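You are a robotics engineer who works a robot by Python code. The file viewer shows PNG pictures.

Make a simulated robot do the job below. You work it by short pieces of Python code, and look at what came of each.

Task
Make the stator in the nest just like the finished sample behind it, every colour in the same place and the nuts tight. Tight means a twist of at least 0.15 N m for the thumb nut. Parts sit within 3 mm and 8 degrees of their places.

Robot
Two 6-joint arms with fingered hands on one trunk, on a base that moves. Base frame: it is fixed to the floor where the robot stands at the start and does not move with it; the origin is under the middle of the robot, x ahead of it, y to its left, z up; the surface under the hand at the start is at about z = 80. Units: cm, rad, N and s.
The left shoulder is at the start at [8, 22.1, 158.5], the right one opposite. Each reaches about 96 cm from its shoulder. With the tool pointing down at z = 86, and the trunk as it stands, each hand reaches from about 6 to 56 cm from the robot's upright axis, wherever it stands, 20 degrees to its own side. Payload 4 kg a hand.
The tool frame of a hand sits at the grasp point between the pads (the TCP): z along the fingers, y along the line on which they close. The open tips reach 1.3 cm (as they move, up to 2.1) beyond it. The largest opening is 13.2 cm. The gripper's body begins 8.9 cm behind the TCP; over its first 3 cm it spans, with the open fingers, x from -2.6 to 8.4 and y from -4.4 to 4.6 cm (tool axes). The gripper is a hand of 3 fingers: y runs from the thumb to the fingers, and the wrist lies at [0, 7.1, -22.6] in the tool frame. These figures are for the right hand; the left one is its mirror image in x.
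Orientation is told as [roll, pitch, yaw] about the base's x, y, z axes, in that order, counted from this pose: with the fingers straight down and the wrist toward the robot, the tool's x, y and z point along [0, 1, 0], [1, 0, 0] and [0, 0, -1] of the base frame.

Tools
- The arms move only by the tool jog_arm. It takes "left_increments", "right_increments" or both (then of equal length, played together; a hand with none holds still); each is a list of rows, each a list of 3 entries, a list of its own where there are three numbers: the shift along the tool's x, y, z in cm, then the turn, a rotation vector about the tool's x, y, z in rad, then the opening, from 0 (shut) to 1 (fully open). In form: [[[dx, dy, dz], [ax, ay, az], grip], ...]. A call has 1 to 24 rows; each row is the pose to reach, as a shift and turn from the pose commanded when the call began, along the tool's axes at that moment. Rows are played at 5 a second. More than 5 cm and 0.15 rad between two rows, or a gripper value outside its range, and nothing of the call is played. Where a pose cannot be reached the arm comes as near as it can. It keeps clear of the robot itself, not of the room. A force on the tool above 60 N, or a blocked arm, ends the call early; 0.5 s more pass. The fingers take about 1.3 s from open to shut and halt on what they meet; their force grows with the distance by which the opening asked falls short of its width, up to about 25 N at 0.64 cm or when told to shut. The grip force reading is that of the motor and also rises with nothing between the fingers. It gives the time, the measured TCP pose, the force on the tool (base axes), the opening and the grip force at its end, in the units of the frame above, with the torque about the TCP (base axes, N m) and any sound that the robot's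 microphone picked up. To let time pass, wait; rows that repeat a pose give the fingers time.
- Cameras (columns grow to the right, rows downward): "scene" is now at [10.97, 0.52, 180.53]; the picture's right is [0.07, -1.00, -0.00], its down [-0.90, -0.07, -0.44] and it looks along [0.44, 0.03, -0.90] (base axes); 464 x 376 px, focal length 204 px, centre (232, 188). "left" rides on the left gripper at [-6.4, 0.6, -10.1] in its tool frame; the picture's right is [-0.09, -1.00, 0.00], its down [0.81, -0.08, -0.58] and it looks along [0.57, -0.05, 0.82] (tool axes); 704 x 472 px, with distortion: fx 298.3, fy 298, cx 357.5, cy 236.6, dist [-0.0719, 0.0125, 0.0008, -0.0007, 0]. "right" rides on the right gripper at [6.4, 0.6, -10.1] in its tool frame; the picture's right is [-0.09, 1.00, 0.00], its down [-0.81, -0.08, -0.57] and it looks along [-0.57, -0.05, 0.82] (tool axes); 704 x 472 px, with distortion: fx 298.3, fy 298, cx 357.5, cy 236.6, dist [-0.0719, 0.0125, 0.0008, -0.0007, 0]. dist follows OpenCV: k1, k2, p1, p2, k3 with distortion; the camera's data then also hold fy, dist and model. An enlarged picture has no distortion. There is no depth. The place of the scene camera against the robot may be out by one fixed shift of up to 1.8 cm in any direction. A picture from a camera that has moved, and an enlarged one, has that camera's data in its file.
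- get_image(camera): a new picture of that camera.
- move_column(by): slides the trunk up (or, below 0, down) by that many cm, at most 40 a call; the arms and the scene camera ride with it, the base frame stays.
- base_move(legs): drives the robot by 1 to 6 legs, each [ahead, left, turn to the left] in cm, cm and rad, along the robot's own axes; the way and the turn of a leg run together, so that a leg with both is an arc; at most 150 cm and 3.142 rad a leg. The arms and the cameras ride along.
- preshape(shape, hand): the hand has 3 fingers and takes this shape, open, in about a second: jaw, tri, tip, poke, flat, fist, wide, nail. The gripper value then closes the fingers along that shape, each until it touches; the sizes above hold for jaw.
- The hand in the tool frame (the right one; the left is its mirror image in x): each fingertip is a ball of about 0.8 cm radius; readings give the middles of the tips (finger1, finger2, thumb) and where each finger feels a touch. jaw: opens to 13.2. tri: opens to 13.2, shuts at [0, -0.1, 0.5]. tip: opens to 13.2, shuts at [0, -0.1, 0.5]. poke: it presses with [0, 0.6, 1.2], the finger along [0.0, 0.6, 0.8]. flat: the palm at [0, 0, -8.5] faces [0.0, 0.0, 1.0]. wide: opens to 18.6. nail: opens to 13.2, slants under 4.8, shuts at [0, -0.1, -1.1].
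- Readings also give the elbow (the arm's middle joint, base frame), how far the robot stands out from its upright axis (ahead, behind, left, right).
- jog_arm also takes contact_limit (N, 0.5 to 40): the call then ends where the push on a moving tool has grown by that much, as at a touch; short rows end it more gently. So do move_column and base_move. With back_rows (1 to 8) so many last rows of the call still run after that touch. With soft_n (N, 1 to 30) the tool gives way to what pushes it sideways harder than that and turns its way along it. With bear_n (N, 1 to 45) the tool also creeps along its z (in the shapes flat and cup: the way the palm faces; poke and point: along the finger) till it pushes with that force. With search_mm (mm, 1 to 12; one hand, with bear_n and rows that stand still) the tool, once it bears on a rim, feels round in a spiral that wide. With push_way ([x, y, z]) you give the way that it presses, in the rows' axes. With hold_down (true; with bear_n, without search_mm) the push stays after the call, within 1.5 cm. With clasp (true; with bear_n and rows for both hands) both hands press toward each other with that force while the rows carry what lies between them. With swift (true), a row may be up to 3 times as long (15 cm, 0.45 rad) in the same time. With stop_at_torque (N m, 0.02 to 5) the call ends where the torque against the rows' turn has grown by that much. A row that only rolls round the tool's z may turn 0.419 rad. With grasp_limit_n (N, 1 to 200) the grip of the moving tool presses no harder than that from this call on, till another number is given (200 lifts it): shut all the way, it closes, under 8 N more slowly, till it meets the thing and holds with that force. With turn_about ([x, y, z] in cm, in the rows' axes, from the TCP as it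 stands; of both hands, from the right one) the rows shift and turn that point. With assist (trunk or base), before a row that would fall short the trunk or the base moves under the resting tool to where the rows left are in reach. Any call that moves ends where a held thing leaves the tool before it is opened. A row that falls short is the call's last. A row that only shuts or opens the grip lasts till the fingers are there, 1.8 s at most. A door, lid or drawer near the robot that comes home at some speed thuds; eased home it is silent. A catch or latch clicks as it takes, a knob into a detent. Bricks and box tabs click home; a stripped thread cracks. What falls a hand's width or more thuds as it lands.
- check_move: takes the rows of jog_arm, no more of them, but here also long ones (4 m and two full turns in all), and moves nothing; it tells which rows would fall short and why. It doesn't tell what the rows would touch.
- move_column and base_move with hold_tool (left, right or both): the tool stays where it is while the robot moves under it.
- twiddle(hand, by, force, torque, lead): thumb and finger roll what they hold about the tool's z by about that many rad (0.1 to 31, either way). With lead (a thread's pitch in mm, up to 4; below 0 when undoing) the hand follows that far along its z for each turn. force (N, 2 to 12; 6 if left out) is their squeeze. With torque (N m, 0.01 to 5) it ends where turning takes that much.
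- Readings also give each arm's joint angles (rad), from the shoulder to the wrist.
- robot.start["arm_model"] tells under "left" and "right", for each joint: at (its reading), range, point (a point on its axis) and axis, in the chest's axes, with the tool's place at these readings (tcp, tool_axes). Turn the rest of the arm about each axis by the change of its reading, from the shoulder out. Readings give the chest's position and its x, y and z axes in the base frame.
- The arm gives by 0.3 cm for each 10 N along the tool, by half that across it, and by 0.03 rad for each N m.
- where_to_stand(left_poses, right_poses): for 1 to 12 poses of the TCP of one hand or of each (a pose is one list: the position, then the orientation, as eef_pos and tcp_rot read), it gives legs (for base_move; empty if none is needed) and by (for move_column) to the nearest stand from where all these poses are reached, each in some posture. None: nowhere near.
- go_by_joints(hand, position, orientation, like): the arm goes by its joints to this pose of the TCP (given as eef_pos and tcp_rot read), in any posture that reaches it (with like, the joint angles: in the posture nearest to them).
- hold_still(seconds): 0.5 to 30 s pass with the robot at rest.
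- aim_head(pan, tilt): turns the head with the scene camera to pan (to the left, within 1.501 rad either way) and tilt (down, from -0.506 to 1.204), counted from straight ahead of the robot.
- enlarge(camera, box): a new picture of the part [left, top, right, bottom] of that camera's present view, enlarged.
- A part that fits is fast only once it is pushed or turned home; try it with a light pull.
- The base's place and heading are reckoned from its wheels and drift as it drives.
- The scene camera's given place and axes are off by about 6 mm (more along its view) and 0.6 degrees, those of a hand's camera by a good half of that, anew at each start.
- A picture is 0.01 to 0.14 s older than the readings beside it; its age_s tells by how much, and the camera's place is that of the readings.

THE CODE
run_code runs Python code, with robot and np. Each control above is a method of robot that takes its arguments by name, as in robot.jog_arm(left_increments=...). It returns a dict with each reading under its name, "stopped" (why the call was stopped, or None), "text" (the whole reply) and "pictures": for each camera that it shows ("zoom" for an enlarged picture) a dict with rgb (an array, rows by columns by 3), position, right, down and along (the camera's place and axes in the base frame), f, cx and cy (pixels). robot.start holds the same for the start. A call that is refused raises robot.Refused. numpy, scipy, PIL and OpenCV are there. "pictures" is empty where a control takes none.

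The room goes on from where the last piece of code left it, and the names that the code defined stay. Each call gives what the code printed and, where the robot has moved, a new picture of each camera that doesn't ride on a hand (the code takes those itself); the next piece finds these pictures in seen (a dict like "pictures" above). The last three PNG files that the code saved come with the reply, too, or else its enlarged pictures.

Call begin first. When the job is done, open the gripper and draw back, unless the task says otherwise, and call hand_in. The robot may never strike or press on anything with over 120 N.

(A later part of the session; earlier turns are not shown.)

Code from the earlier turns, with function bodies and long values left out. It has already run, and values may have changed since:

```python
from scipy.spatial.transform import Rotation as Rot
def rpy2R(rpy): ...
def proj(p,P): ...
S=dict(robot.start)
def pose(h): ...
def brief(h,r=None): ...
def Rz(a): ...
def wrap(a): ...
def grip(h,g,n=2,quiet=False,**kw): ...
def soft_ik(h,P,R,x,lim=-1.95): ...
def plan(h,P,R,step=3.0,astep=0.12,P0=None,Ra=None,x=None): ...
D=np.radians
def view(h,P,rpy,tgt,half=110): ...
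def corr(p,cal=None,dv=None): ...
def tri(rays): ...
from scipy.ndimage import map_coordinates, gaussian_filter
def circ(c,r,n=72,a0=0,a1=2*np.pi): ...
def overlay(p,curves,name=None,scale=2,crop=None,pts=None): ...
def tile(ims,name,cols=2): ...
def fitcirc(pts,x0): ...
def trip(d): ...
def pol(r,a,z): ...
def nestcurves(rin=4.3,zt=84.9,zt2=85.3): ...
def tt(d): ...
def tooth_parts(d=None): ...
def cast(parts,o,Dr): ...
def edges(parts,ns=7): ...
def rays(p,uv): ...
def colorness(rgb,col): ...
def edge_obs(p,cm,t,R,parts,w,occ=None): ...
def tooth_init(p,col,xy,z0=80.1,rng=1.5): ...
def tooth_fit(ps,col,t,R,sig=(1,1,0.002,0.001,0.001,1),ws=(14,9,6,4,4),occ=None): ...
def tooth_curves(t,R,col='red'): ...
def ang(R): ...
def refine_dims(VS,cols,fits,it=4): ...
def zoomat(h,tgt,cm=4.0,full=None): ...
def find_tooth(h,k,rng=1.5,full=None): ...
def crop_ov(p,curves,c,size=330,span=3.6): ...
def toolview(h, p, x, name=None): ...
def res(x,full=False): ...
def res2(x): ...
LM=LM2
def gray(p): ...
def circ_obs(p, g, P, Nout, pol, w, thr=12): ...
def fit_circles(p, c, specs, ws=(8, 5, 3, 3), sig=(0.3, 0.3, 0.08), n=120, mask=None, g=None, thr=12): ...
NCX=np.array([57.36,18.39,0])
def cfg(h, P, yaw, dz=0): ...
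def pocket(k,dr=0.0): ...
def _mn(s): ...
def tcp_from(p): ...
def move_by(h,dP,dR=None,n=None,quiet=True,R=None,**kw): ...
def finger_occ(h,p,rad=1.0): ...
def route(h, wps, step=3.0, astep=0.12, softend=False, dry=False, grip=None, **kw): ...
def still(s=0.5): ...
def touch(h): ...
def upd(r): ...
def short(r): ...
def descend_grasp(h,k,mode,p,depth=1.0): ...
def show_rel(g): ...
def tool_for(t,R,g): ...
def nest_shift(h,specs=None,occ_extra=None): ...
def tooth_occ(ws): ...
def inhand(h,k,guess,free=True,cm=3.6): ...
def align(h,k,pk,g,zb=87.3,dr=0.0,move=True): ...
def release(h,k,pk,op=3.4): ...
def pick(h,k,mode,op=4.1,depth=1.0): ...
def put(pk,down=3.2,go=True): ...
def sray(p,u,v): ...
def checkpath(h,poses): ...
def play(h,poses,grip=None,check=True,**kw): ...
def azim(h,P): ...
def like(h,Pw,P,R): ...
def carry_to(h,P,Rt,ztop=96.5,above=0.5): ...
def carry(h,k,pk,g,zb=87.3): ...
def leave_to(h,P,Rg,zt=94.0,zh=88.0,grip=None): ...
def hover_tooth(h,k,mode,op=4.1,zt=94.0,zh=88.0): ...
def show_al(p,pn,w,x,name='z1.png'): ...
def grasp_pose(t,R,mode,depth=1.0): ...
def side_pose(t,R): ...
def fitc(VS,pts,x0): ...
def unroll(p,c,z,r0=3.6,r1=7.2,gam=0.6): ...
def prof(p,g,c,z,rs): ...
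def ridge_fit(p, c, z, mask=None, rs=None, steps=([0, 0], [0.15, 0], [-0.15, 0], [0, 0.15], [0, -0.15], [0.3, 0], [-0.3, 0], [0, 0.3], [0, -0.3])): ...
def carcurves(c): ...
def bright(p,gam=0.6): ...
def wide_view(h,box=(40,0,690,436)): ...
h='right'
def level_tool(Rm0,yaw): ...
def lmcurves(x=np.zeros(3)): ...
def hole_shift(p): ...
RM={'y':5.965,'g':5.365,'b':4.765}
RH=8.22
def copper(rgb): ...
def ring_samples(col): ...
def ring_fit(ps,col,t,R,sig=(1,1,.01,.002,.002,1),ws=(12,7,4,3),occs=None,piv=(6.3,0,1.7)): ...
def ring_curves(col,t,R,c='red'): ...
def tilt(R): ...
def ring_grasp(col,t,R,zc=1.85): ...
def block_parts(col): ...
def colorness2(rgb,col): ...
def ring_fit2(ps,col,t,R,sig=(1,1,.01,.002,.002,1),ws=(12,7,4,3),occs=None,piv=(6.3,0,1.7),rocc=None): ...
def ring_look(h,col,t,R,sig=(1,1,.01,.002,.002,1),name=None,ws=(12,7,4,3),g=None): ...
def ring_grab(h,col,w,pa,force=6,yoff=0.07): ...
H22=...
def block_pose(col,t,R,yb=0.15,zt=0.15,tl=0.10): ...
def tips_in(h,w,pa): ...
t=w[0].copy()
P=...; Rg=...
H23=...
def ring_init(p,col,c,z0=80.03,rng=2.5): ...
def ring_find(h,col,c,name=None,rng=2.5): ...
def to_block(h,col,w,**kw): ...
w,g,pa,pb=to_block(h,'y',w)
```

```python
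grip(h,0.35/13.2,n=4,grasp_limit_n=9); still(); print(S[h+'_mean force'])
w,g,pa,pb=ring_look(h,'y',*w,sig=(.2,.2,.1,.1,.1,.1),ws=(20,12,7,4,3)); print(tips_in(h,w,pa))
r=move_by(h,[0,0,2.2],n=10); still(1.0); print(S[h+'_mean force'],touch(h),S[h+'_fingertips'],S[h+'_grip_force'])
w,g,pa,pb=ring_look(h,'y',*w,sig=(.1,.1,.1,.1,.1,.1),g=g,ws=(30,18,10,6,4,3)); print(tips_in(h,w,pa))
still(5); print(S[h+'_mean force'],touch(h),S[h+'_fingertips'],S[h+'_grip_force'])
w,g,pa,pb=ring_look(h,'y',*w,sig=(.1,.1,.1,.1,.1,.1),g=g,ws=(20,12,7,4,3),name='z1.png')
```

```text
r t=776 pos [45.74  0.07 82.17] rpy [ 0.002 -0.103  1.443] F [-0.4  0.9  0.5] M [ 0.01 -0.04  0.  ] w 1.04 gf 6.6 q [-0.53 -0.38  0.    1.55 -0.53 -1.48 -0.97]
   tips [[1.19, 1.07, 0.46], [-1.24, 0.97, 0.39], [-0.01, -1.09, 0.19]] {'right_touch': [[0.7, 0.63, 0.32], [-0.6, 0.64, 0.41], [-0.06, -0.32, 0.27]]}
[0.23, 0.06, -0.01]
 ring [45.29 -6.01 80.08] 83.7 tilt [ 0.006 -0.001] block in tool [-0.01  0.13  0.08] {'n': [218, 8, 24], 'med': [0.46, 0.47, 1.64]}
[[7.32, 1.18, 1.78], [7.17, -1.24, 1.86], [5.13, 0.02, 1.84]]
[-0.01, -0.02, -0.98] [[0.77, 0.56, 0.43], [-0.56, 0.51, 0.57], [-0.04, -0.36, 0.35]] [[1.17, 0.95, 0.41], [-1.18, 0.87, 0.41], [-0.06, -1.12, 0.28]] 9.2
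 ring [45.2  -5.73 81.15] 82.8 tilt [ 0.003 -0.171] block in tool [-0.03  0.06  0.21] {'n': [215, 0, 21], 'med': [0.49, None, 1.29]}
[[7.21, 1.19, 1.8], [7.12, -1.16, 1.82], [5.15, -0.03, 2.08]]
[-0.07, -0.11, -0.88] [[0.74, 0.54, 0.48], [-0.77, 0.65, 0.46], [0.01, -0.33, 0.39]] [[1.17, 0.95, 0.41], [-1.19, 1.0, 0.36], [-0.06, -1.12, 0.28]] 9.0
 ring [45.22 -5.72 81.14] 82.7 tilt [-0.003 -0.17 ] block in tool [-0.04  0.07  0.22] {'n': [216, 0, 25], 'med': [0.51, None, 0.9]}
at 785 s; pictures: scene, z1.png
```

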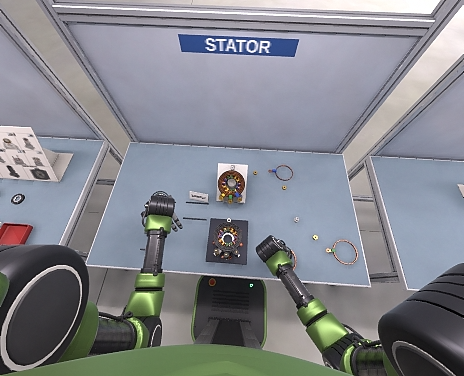

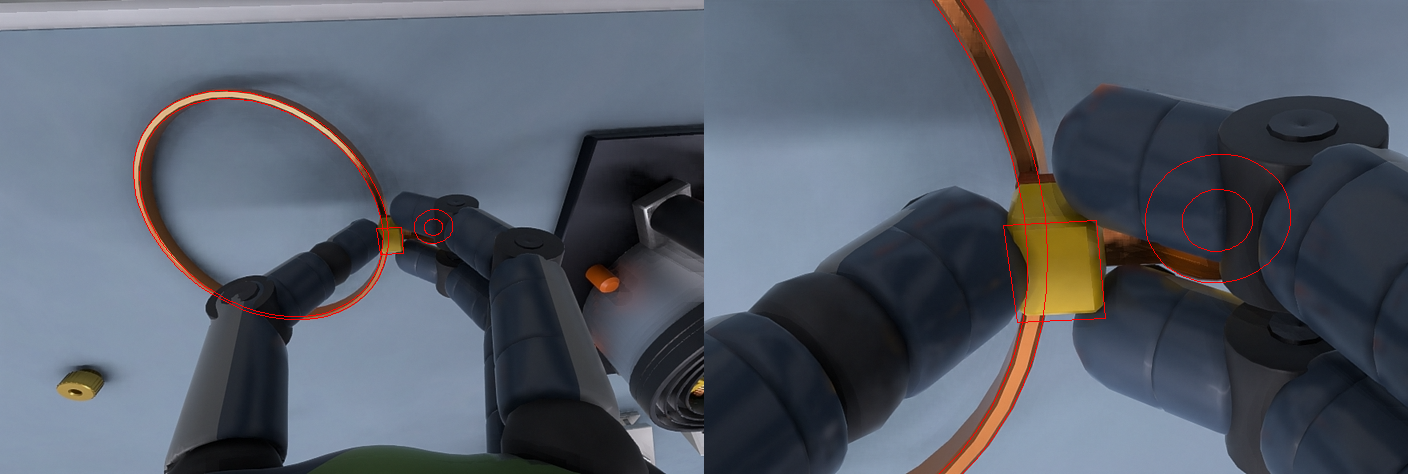

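```python
r=move_by(h,[0,0,-2.15],n=10,contact_limit=4,quiet=False); still()
grip(h,1.2/13.2,n=3,quiet=True); move_by(h,[0,0,1.5]); still()
w,g,pa,pb=to_block(h,'y',w,yb=0.1,zt=0.1,tl=0.25)
```

```text
r t=787 pos [45.85  0.05 82.2 ] rpy [-0.001 -0.101  1.441] F [-0.6  0.7 -0.3] M [-0.01 -0.04 -0.01] w 0.78 gf 9.1 q [-0.53 -0.39  0.    1.56 -0.53 -1.48 -0.97]
 init [45.12 -6.02 80.03] 85.5 (0.81, 0.87)
 ring [45.11 -6.11 80.  ] 83.5 tilt [ 0.001 -0.004] block in tool [0.03 0.01 1.56] {'n': [206, 0, 56], 'med': [0.43, None, 0.62]}
 init [45.31 -6.01 80.03] 85.5 (0.84, 0.91)
 ring [45.25 -6.08 80.06] 83.2 tilt [0.    0.003] block in tool [-0.13 -0.24  1.37] {'n': [207, 0, 50], 'med': [0.48, None, 1.29]}
 init [45.35 -6.08 80.03] 85.5 (0.83, 0.9)
 ring [45.31 -6.16 80.01] 83.5 tilt [ 0.001 -0.003] block in tool [ 0.02 -0.21  1.2 ] {'n': [208, 0, 50], 'med': [0.32, None, 0.58]}
r t=795 pos [45.87  0.06 82.2 ] rpy [ 0.006 -0.25   1.45 ] F [-0.6  0.9  2. ] M [ 0.03  0.05 -0.01] w 1.29 gf 0.1 q [-0.36 -0.41  0.    1.59 -0.44 -1.34 -1.15]
[[0.82, 1.31, 1.43], [-0.71, 1.28, 1.39], None] [0.35, 0.0, 1.73]
 ring [45.21 -6.08 80.08] 83.8 tilt [0.011 0.008] block in tool [0.05 0.09 0.15] {'n': [224, 0, 65], 'med': [0.51, None, 0.89]}
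[[7.81, 1.12, 2.15], [7.68, -1.22, 2.09], [4.83, -0.15, 1.39]]
at 796 s; pictures: scene, z1.png
```

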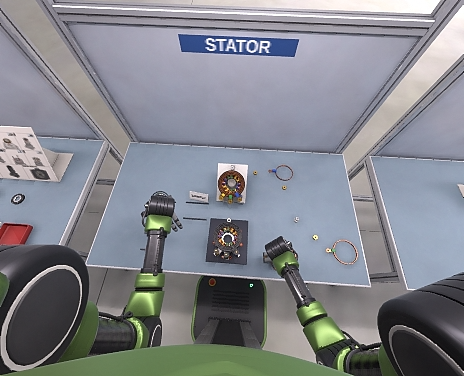

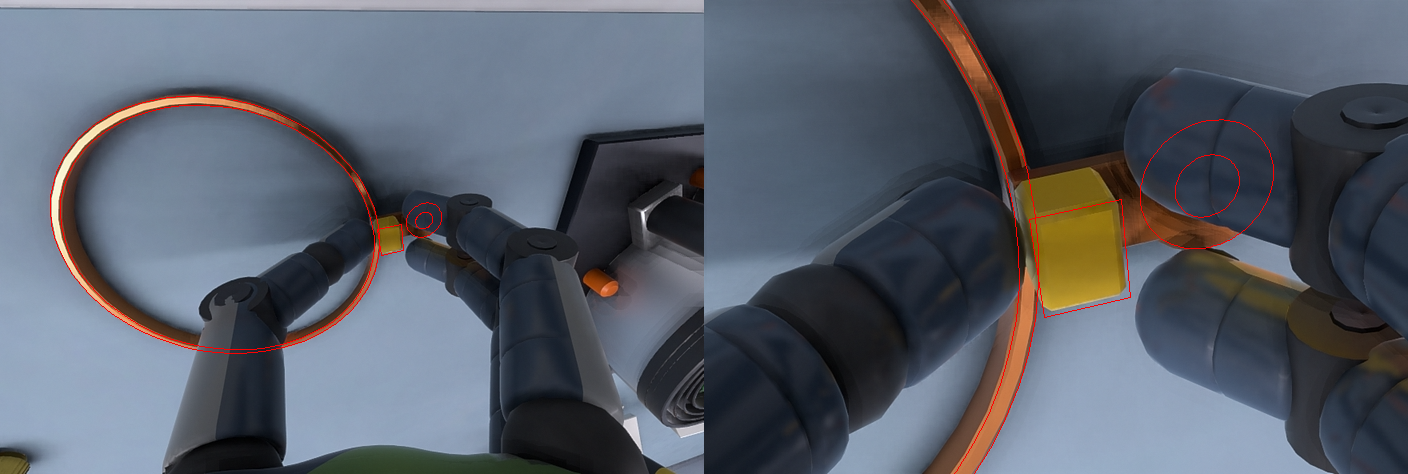

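```python
grip(h,0.75/13.2,n=3,quiet=True); u_=w[1][:,0]
move_by(h,-0.1*u_+[0,0,-0.15],n=3); still()
w,g,pa,pb=ring_look(h,'y',*w,sig=(1,1,.1,.1,.1,1)); print(tips_in(h,w,pa),touch(h),S[h+'_mean force'])
grip(h,0.35/13.2,n=4,grasp_limit_n=9); still(); print(S[h+'_mean force'])
w,g,pa,pb=ring_look(h,'y',*w,sig=(.2,.2,.1,.1,.1,.1),ws=(20,12,7,4,3)); print(tips_in(h,w,pa))
r=move_by(h,[0,0,2.5],n=10); still(1.0); print(S[h+'_mean force'],touch(h),S[h+'_fingertips'],S[h+'_grip_force'])
t,R=w; R2=R@Rot.from_rotvec([0,-0.15,0]).as_matrix(); pv=np.array([6.3,0,1.8]); Pm,Rm=tcp_from(pa)
g=(Rm.T@(t+R@pv-R2@pv-Pm),Rm.T@R2)
w,g,pa,pb=ring_look(h,'y',*w,sig=(.1,.1,.1,.1,.1,.1),g=g,ws=(30,18,10,6,4,3),name='z1.png'); print(tips_in(h,w,pa))
```

```text
ring [45.32 -5.81 79.99] 84.2 tilt [ 0.004 -0.004] block in tool [0.05 0.34 0.05] {'n': [215, 2, 27], 'med': [0.38, 0.25, 1.06]}
[[7.29, 1.11, 1.9], [7.2, -1.3, 1.84], [5.18, -0.14, 1.62]] [[0.73, 0.91, 0.3], [-0.62, 0.8, 0.28], [0.01, -0.35, 0.42]] [0.44, 0.88, 2.09]
r t=799 pos [45.85 -0.07 82.  ] rpy [ 0.01  -0.247  1.45 ] F [1.  1.4 2. ] M [ 0.   -0.01 -0.02] w 1.06 gf 9.1 q [-0.36 -0.41  0.    1.58 -0.44 -1.33 -1.15]
   tips [[1.18, 1.22, 0.44], [-1.23, 1.16, 0.48], [-0.11, -0.88, 0.21]] {'right_touch': [[0.68, 0.88, 0.29], [-0.56, 0.79, 0.3], [0.06, -0.25, 0.33]]}
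[1.08, 0.67, 2.36]
 ring [45.32 -5.82 79.99] 84.2 tilt [ 0.004 -0.004] block in tool [0.05 0.34 0.05] {'n': [216, 2, 27], 'med': [0.37, 0.21, 1.15]}
[[7.29, 1.12, 1.91], [7.2, -1.29, 1.85], [5.18, -0.14, 1.62]]
[0.02, -0.25, -0.82] [[0.72, 0.73, 0.37], [-0.64, 0.73, 0.39], [0.0, -0.22, 0.25]] [[1.15, 1.05, 0.45], [-1.2, 0.98, 0.42], [0.0, -0.98, 0.21]] 8.8
 ring [45.47 -5.55 81.09] 85.2 tilt [-0.018 -0.191] block in tool [0.04 0.22 0.13] {'n': [218, 0, 22], 'med': [0.47, None, 2.26]}
[[7.21, 1.08, 1.82], [7.06, -1.27, 1.8], [5.13, 0.0, 1.92]]
at 803 s; pictures: scene, z1.png
```

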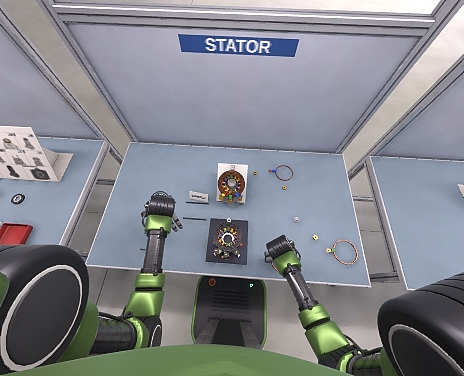

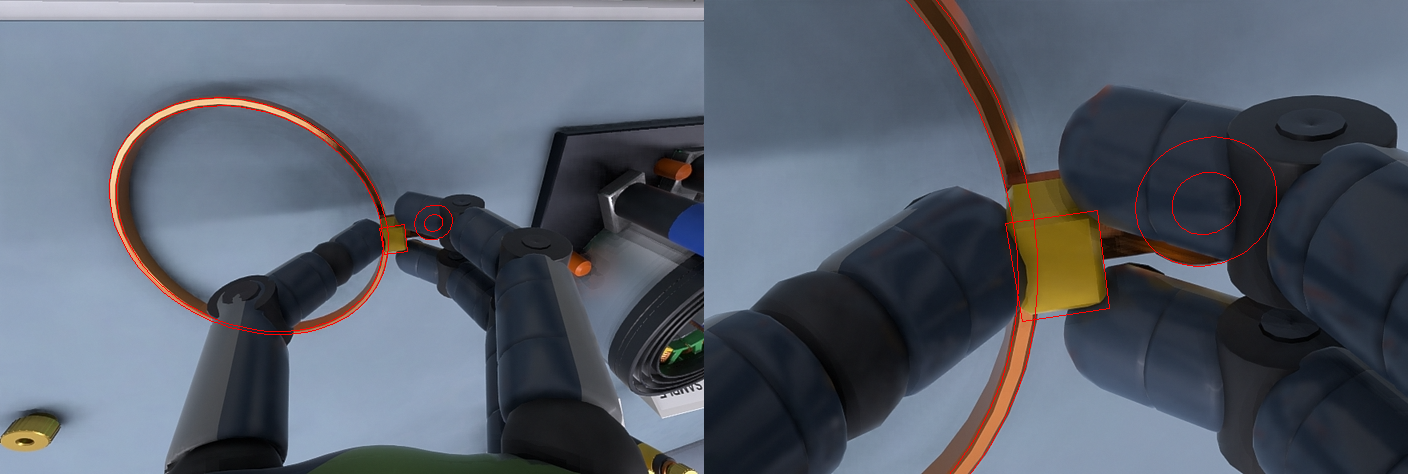

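```python
def ring_move(h,w,pa,td,Rd,n=None,**kw):
    Pm,Rm=tcp_from(pa); g=(Rm.T@(w[0]-Pm),Rm.T@w[1]); P,Rt=tool_for(td,Rd,g); return move_by(h,P-Pm,Rt@Rm.T,n=n,**kw)
pv=np.array([6.3,0,1.8]); Rd=Rz(D(ang(w[1]))); td=w[0]+w[1]@pv-Rd@pv-[0,0,0.5]
ring_move(h,w,pa,td,Rd,n=10); still(1.0); print(S[h+'_mean force'],touch(h),S[h+'_fingertips'],S[h+'_grip_force'])
w,g,pa,pb=ring_look(h,'y',*w,sig=(.1,.1,.1,.1,.1,.1),g=g,ws=(30,18,10,6,4,3)); print(tips_in(h,w,pa))
still(5); print(S[h+'_mean force'],touch(h),S[h+'_fingertips'],S[h+'_grip_force'])
w,g,pa,pb=ring_look(h,'y',*w,sig=(.1,.1,.1,.1,.1,.1),g=g,ws=(20,12,7,4,3),name='z1.png'); print(tips_in(h,w,pa))
```

```text
[0.24, -0.11, -0.83] [[0.71, 0.86, 0.55], [-0.56, 0.77, 0.33], [0.03, -0.3, 0.13]] [[1.15, 1.05, 0.45], [-1.31, 0.96, 0.42], [0.0, -0.98, 0.21]] 8.8
 ring [45.56 -5.76 81.22] 85.7 tilt [-0.024 -0.089] block in tool [0.04 0.2  0.22] {'n': [217, 0, 28], 'med': [0.41, None, 1.87]}
[[7.23, 1.07, 1.85], [7.02, -1.38, 1.8], [5.15, 0.01, 2.11]]
[-0.09, -0.06, -0.93] [[0.65, 0.78, 0.49], [-0.56, 0.75, 0.38], [0.02, -0.37, 0.16]] [[1.15, 1.05, 0.45], [-1.31, 0.96, 0.42], [0.0, -0.98, 0.21]] 8.9
 ring [45.58 -5.77 81.21] 85.9 tilt [-0.02  -0.088] block in tool [0.03 0.2  0.23] {'n': [217, 0, 25], 'med': [0.41, None, 1.8]}
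[[7.23, 1.08, 1.86], [7.02, -1.37, 1.81], [5.15, 0.03, 2.11]]
at 812 s; pictures: scene, z1.png
```

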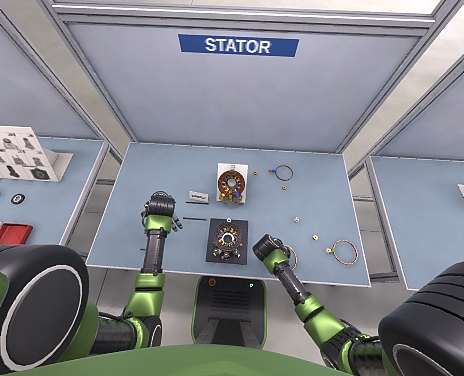

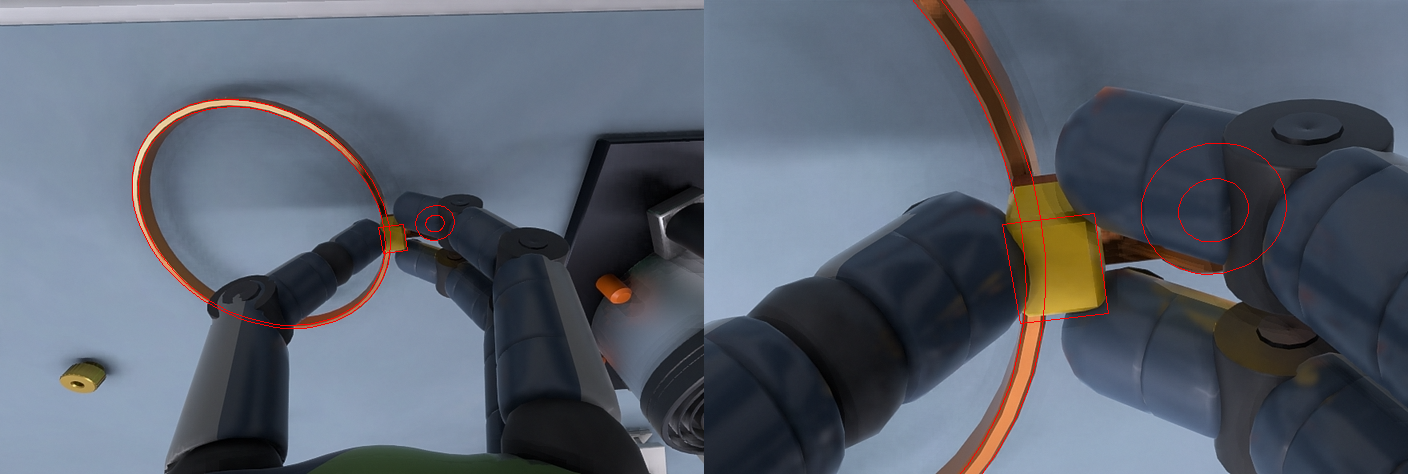

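```python
Rd=Rz(D(ang(w[1]))); td=w[0]+w[1]@pv-Rd@pv-[0,0,0.7]
ring_move(h,w,pa,td,Rd,n=6); still()
w,g,pa,pb=ring_look(h,'y',*w,sig=(.1,.1,.1,.1,.1,.1),g=g,ws=(30,18,10,6,4,3)); print(tips_in(h,w,pa))
move_by(h,[0,0,1.0],n=1); move_by(h,[0,0,-1.0],n=1); move_by(h,[2,0,0],n=1); move_by(h,[-2,0,0],n=1); still()
w,g,pa,pb=ring_look(h,'y',*w,sig=(.1,.1,.1,.1,.1,.1),g=g,ws=(20,12,7,4,3)); print(tips_in(h,w,pa),touch(h),S[h+'_mean force']); brief(h)
```

```text
ring [45.53 -6.07 81.04] 86.0 tilt [ 0.003 -0.004] block in tool [0.04 0.19 0.22] {'n': [216, 0, 27], 'med': [0.41, None, 0.93]}
[[7.24, 1.07, 1.85], [7.02, -1.38, 1.8], [5.16, 0.02, 2.12]]
 ring [45.5  -6.02 81.05] 86.2 tilt [ 0.    -0.011] block in tool [0.04 0.19 0.22] {'n': [217, 0, 27], 'med': [0.42, None, 0.83]}
[[7.24, 1.07, 1.84], [7.01, -1.38, 1.79], [5.16, 0.02, 2.12]] [[0.76, 0.81, 0.51], [-0.67, 0.76, 0.45], [0.0, -0.3, 0.23]] [0.05, 0.22, -0.98]
r t=817 pos [45.78  0.17 83.35] rpy [0.035 0.028 1.448] F [-0.1  0.1 -1. ] M [0.   0.   0.01] w 0.91 gf 9.5 q [-0.64 -0.34  0.    1.53 -0.58 -1.65 -0.92]
at 817 s; pictures: scene, 1352_zoom.png, 1358_zoom.png, 1360_zoom.png
```

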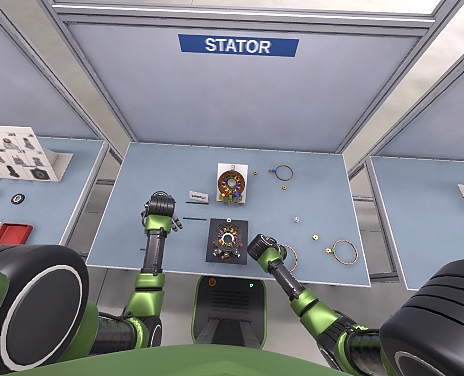

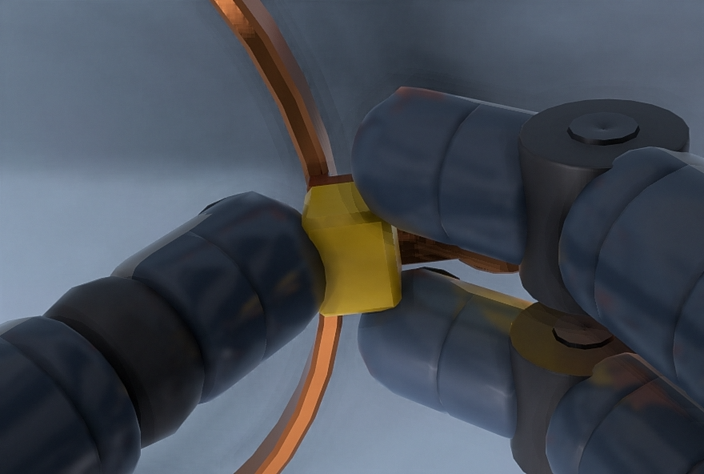

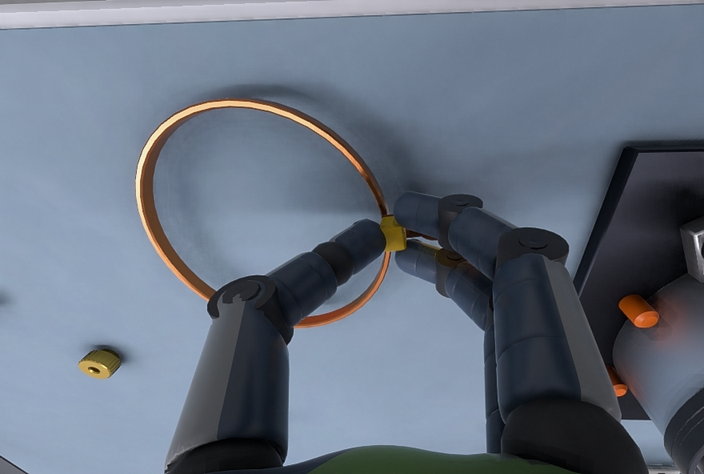

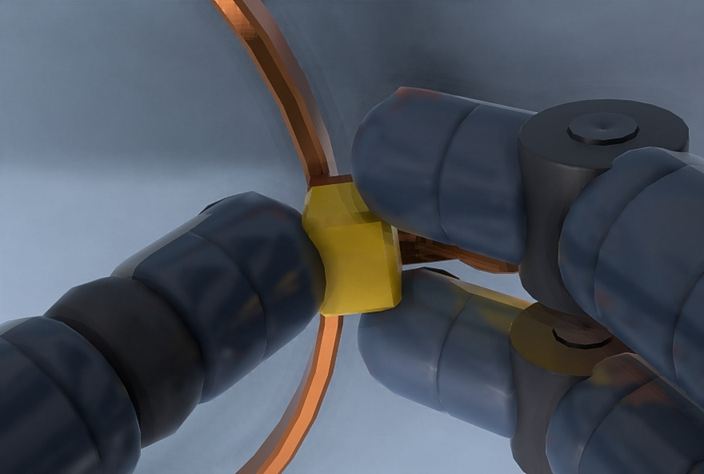

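```python
H24='''
STUD={'y':'sY','g':'sG','b':'sB'}; ZS=86.93
def ring_goal(col,cc,zb):
    s=LM[STUD[col]][:2]-NCX[:2]; return np.r_[cc[:2],zb],Rz(np.arctan2(s[1],s[0]))
def ring_occ(col,w):
    pts=np.vstack([circ([0,0,.35],RM[col],200),circ([RH,0,.9],.5,12),circ([6.3,0,1.6],.4,12)])@w[1].T+w[0]
    def occ(P,o):
        d=P-o; d/=np.linalg.norm(d,axis=1)[:,None]; tc=d@(pts-o).T; return ((((pts-o)**2).sum(1)[None]-tc**2)<0.42**2).any(1)
    return occ
def ring_align(h,col,g,zb,move=True,name='z1.png',gain=1.0):
    w,g,pa,pb=ring_look(h,col,None,None,sig=(.02,.02,.02,.01,.01,.01),g=g,ws=(6,4,3))
    pn=zoomat(h,NCX+[0,0,87.6],8.5); fo=finger_occ(h,pn,1.25)
    cc,sc,n=ridge_fit(pn,NCX+[0.05,0,0],87.62,lambda P:~fo(P,pn['position']),rs=np.arange(4.3,5.3,0.02) if col=='y' else np.arange(4.3,6.7,0.02),steps=([0,0],[.15,0],[-.15,0],[0,.15],[0,-.15]))
    td,Rd=ring_goal(col,cc,zb); e=Rd.T@(w[0]-td); el=Rd.T@(w[0]+w[1]@[RH,0,0]-td-Rd@[RH,0,0])
    print(' carrier',np.round(cc-NCX,2)[:2],sc,n,'centre err',np.round(e,2),'lug err',np.round(el,2))
    x=np.r_[cc[:2]-NCX[:2],0]
    if name: overlay(bright(pn,0.8),[(c,'cyan') for c,_ in carcurves(cc)]+ring_curves(col,*w)+lmcurves(x)[3:11],name,2)
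    if move: ring_move(h,w,pa,td,Rd,contact_limit=3); still()
    return w,g,e,el
'''
open('helpers.py','a').write(H24); exec(H24)
def ring_carry(h,col,g,zc=90.2):
    td,Rd=ring_goal(col,NCX,zc); P,Rt=tool_for(td,Rd,g); P0,Ra=pose(h)
    W=np.array([52,3,P[2]])
    route(h,[(np.r_[P0[:2],P[2]],None),(W,like(h,W,P,Rt)),(P,Rt),(P-[0,0,1.2],Rt)],step=1.5,astep=0.08); still(); print(S[h+'_mean force'])
ring_carry(h,'y',g)
w,g,e,el=ring_align(h,'y',g,88.6,move=False)
```

```text
[0.25, -0.25, -0.94]
 ring [57.51 18.48 88.93] 136.8 tilt [ 0.01 -0.03] block in tool [0.02 0.19 0.23] {'n': [217, 0, 23], 'med': [0.52, None, 0.44]}
 carrier [-0.    0.09] -6.9 86 centre err [-0.1  -0.11  0.33] lug err [-0.11 -0.02  0.58]
at 824 s; pictures: scene, z1.png
```

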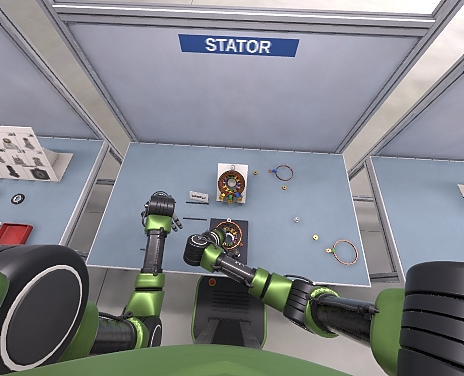

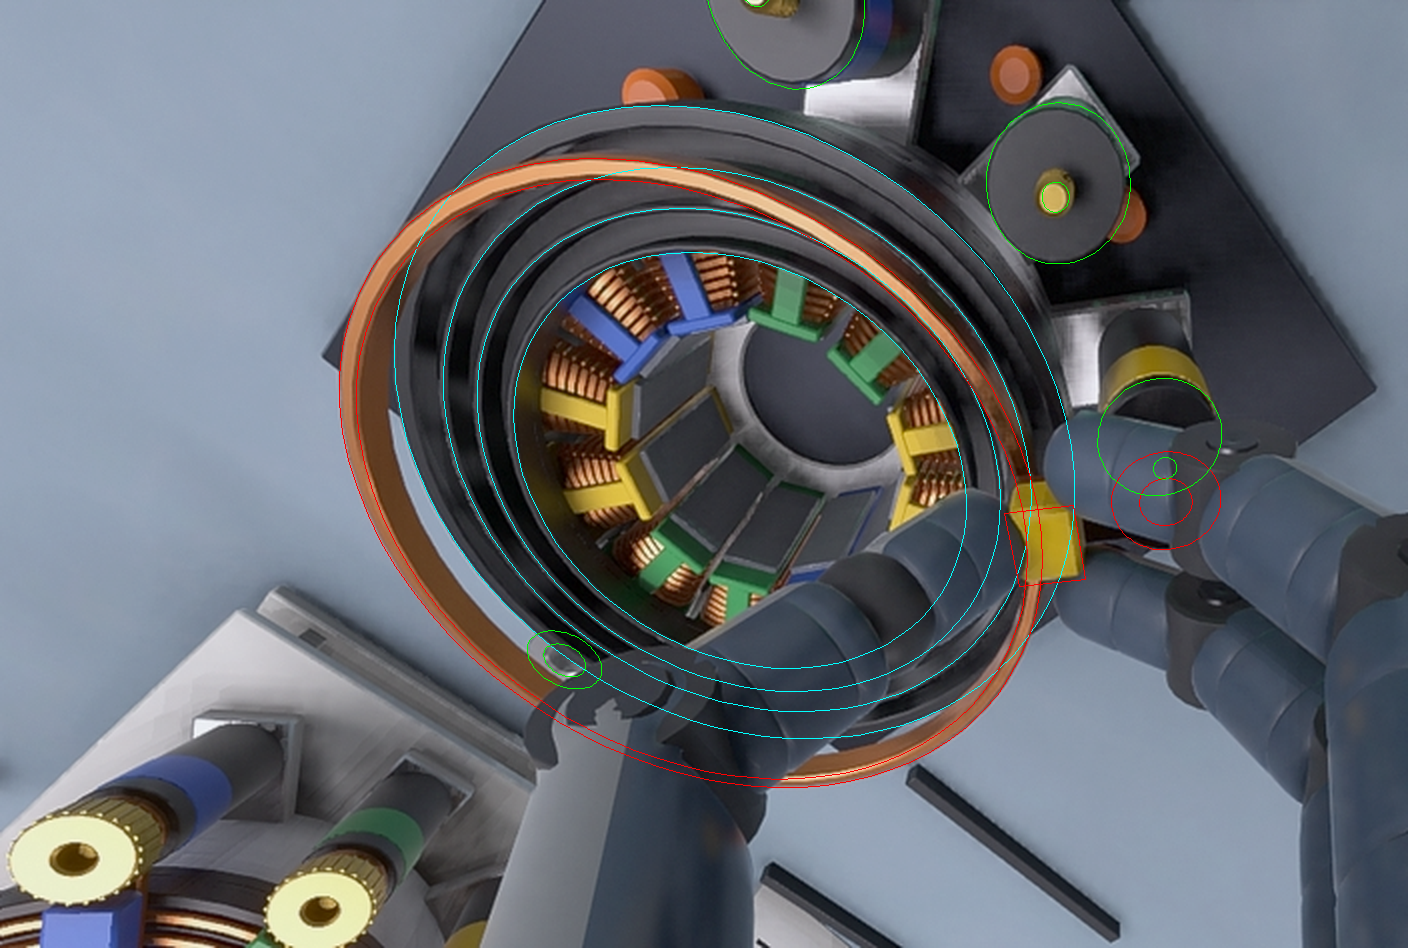

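```python
w,g,e,el=ring_align(h,'y',g,88.5,name=None)
w,g,e,el=ring_align(h,'y',g,88.5,name=None,move=False)
if max(np.abs(el[:2]).max(),np.abs(e[:2]).max())>0.07: w,g,e,el=ring_align(h,'y',g,88.5,name=None)
r=move_by(h,[0,0,-0.7],n=7,contact_limit=2.5,quiet=False); still(1.0); print(S[h+'_mean force'])
w,g,e,el=ring_align(h,'y',g,87.8,move=False)
```

```text
ring [57.51 18.49 88.93] 136.9 tilt [ 0.015 -0.03 ] block in tool [0.02 0.19 0.23] {'n': [217, 0, 23], 'med': [0.47, None, 0.44]}
 carrier [0.   0.09] -8.1 86 centre err [-0.1  -0.11  0.43] lug err [-0.1  -0.01  0.68]
 ring [57.48 18.5  88.53] 136.3 tilt [0.004 0.002] block in tool [0.02 0.2  0.23] {'n': [217, 0, 22], 'med': [0.73, None, 0.34]}
 carrier [ 0.21 -0.01] -8.6 85 centre err [ 0.14 -0.02  0.03] lug err [0.14 0.   0.01]
 ring [57.48 18.5  88.53] 136.3 tilt [0.005 0.002] block in tool [0.02 0.2  0.23] {'n': [217, 0, 22], 'med': [0.74, None, 0.27]}
 carrier [ 0.21 -0.01] -9.2 85 centre err [ 0.14 -0.02  0.03] lug err [0.14 0.   0.01]
r t=829 pos [52.97 22.71 89.99] rpy [0.011 0.062 2.305] F [-0.5  0.7 -1.2] M [ 0.04  0.02 -0.02] w 0.92 gf 9.3 q [-1.2  -0.02  0.    1.44 -0.73 -1.66 -1.28]
[0.02, -0.24, -0.84]
 ring [57.38 18.44 87.7 ] 135.9 tilt [ 0.003 -0.01 ] block in tool [0.02 0.2  0.23] {'n': [217, 0, 22], 'med': [1.1, None, 0.31]}
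 carrier [0.03 0.07] -9.6 82 centre err [-0.    0.02 -0.1 ] lug err [-0.   -0.02 -0.01]
at 830 s; pictures: scene, z1.png
```

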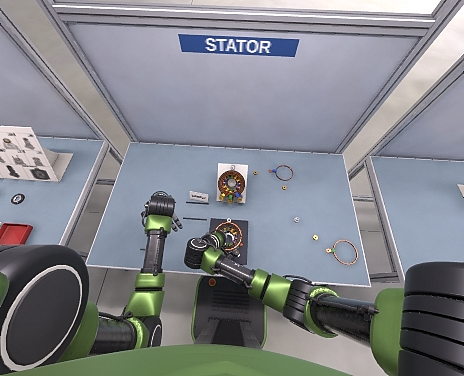

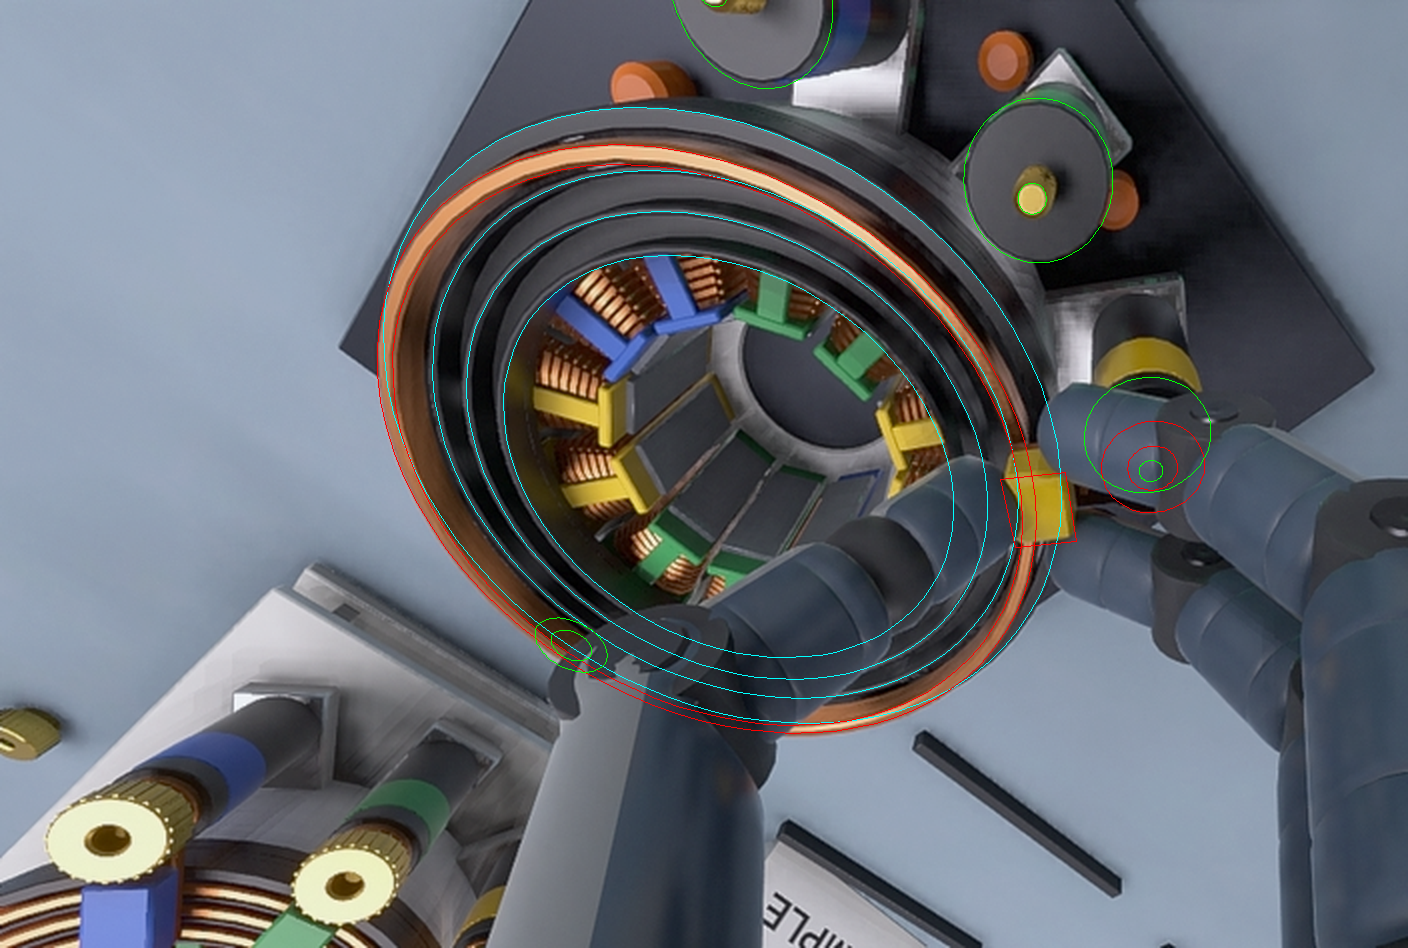

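```python
r=move_by(h,[0,0,-0.95],n=10,contact_limit=2.5,quiet=False); still(1.0); print(S[h+'_mean force'],touch(h))
w,g2,pa,pb=ring_look(h,'y',None,None,sig=(.1,.1,.1,.05,.05,.05),g=g,ws=(8,5,3),name='z1.png')
```

```text
r t=832 pos [52.85 22.68 89.36] rpy [0.011 0.062 2.305] F [ 0.3  0.1 -1.3] M [ 0.02  0.03 -0.01] w 0.80 gf 9.2 q [-1.2  -0.02  0.    1.42 -0.73 -1.64 -1.26] STOP: stopped in row 10 (right hand): the force on the tool changed by as much as was asked; the commanded pose now lies on the row's line, as far along as the tool got
[0.06, 0.46, -0.73] [[0.75, 0.9, 0.64], [-0.57, 0.84, 0.5], [0.0, -0.27, 0.19]]
 ring [57.49 18.33 87.23] 135.9 tilt [-0.026  0.022] block in tool [0.08 0.21 0.18] {'n': [217, 0, 32], 'med': [0.78, None, 0.92]}
at 833 s; pictures: scene, z1.png
```

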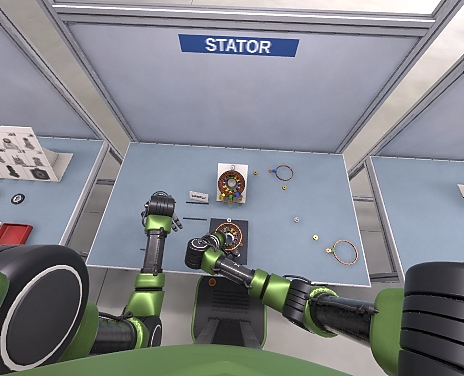

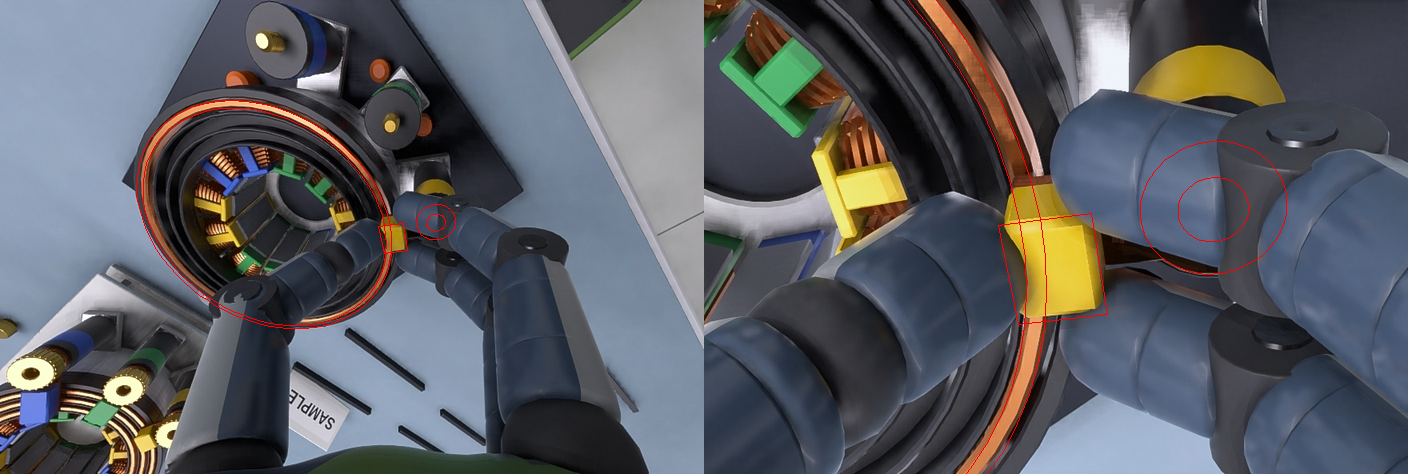

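```python
H25='''
def ring_check(h,col,name='z1.png'):
    pn=zoomat(h,NCX+[0,0,87.6],8.5); fo=finger_occ(h,pn,1.25)
    x,inf=hole_shift(pn); td,Rd=ring_goal(col,NCX+x,ZS); pb=zoomat(h,td+Rd@[7,0,1],3.0)
    t,R,inf=ring_fit2([pn,pb],col,td,Rd,(.1,.1,.3,.05,.05,.02),(5,4,3),[fo,fo]); print(' seat err',np.round(Rd.T@(t-td),2),tilt(R),round(ang(R)-ang(Rd),1),inf)
    tile([overlay(bright(q,0.8),ring_curves(col,td,Rd),None,1) for q in (pn,pb)],name)
'''
open('helpers.py','a').write(H25); exec(H25)
grip(h,1.3/13.2,n=3,quiet=True); move_by(h,[0,0,2.5],n=5); grip(h,1.0,quiet=True)
route(h,[((55,20,95),D(140))]); still(); ring_check(h,'y')
```

```text
seat err [-0.09  0.02  0.29] [-0.014  0.004] -0.7 {'n': [247, 64, 76], 'med': [1.03, 0.64, 0.53]}
at 839 s; pictures: scene, z1.png
```

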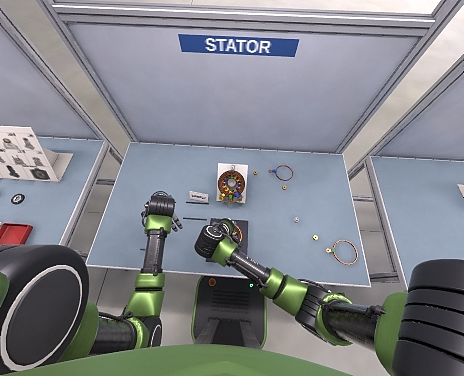

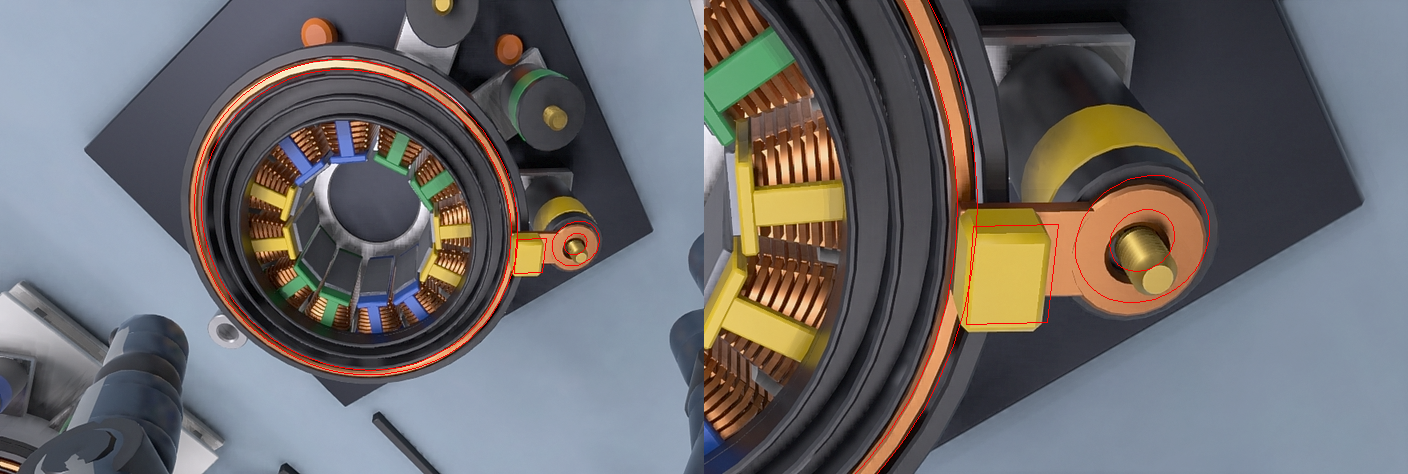

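```python
leave_to('right',np.array([50,-25,92.]),rpy2R([0,0,D(100)]),94,92)
def left_in(): route('left',[((60,37,92),D(-170)),((56,33,84.5),D(-185))]); still()
def left_out(): route('left',[((59,36,91),D(-172)),((68,42,96),D(-155))])
left_in()
pl=zoomat('left',NCX+[-1,0,87.5],8); pl2=zoomat('left',LM['sY']+[0.8,-0.8,-1],2.6)
tile([overlay(bright(q,0.75),ring_curves('y',*ring_goal('y',NCX,ZS))[:0],None,1).rotate(180) for q in (pl,pl2)],'z1.png')
t,R,inf=ring_fit2([pl,pl2],'y',*ring_goal('y',NCX,ZS),(.1,.1,.3,.05,.05,.02),(5,4,3)); print(t,tilt(R),inf)
```

```text
[57.347 18.202 87.088] [-0.004  0.001] {'n': [93, 28, 41], 'med': [1.0, 0.75, 2.36]}
at 847 s; pictures: scene, z1.png
```

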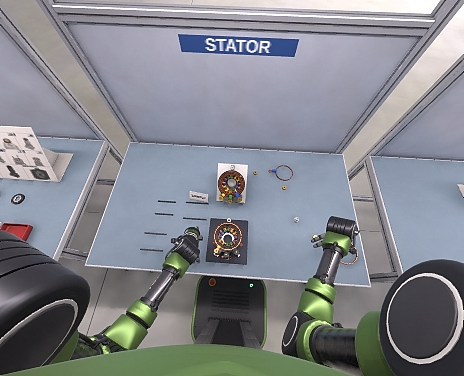

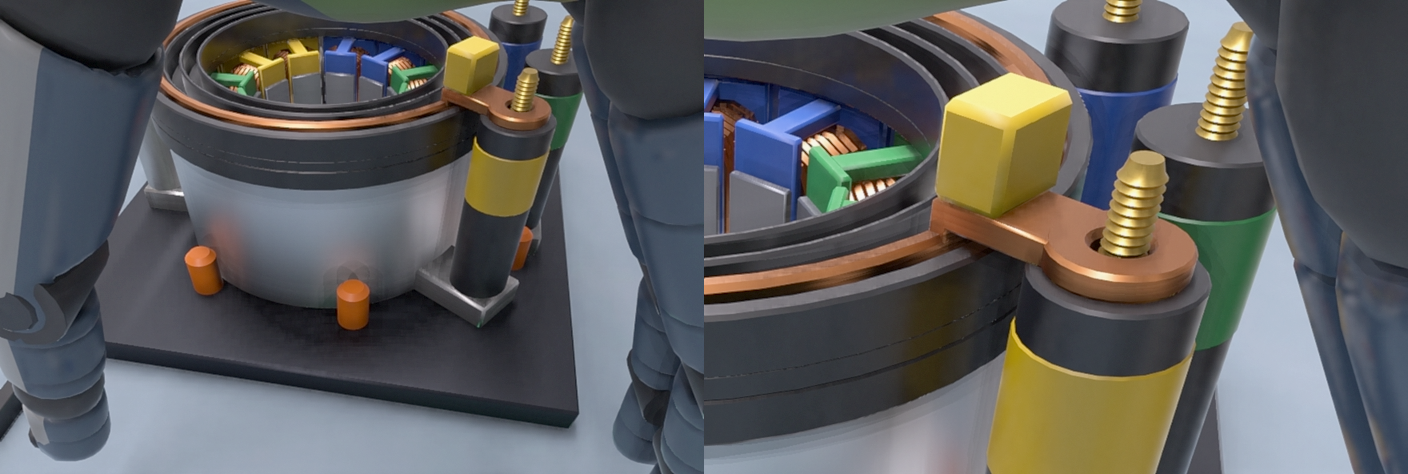

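```python
ZS=87.05
left_out()
c=np.array([45.2,-36.0,80.03])
grip(h,1.6/13.2,quiet=True)
route(h,[((46.5,-30,88),D(80))]); still()
w,g,pa,pb=ring_find(h,'g',c,name='z2.png')
P,Rg=block_pose('g',*w,yb=0.12,zt=0.0,tl=0.2); route(h,[(P+[0,0,1.8],Rg)]); still()
w,g,pa,pb=to_block(h,'g',w,yb=0.12,zt=0.0,tl=0.2)
```

```text
init [ 45.2  -35.8   80.03] 80.5 (0.74, 0.96)
 ring [ 45.14 -35.83  80.04] 78.9 tilt [0.    0.001] block in tool [0.37 0.48 5.84] {'n': [199, 44, 72], 'med': [0.32, 0.34, 0.59]}
 init [ 45.14 -35.63  80.03] 80.5 (0.7, 0.9)
 ring [ 45.1  -35.7   80.01] 79.1 tilt [-0.    -0.002] block in tool [0.4  0.24 1.74] {'n': [180, 22, 64], 'med': [0.35, 0.84, 0.75]}
 init [ 45.1  -35.6   80.03] 81.0 (0.75, 0.96)
 ring [ 45.02 -35.61  80.02] 79.1 tilt [ 0.    -0.001] block in tool [0.   0.14 1.31] {'n': [196, 0, 49], 'med': [0.34, None, 0.46]}
r t=858 pos [ 45.94 -29.83  82.22] rpy [-0.003 -0.206  1.379] F [1.2 0.4 0.5] M [ 0.03 -0.03 -0.01] w 1.62 gf 0.0 q [ 0.76 -0.09  0.    1.32 -0.44 -0.92 -2.11]
[None, [-0.67, 1.54, 1.54], None] [0.25, 0.3, 1.13]
 ring [ 45.09 -35.55  80.13] 79.1 tilt [0.017 0.017] block in tool [-0.08  0.4   0.27] {'n': [224, 0, 43], 'med': [0.49, None, 0.34]}
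[[7.54, 1.27, 2.14], [7.6, -1.12, 2.12], [4.35, 0.01, 1.52]]
at 858 s; pictures: scene, z2.png, z1.png
```

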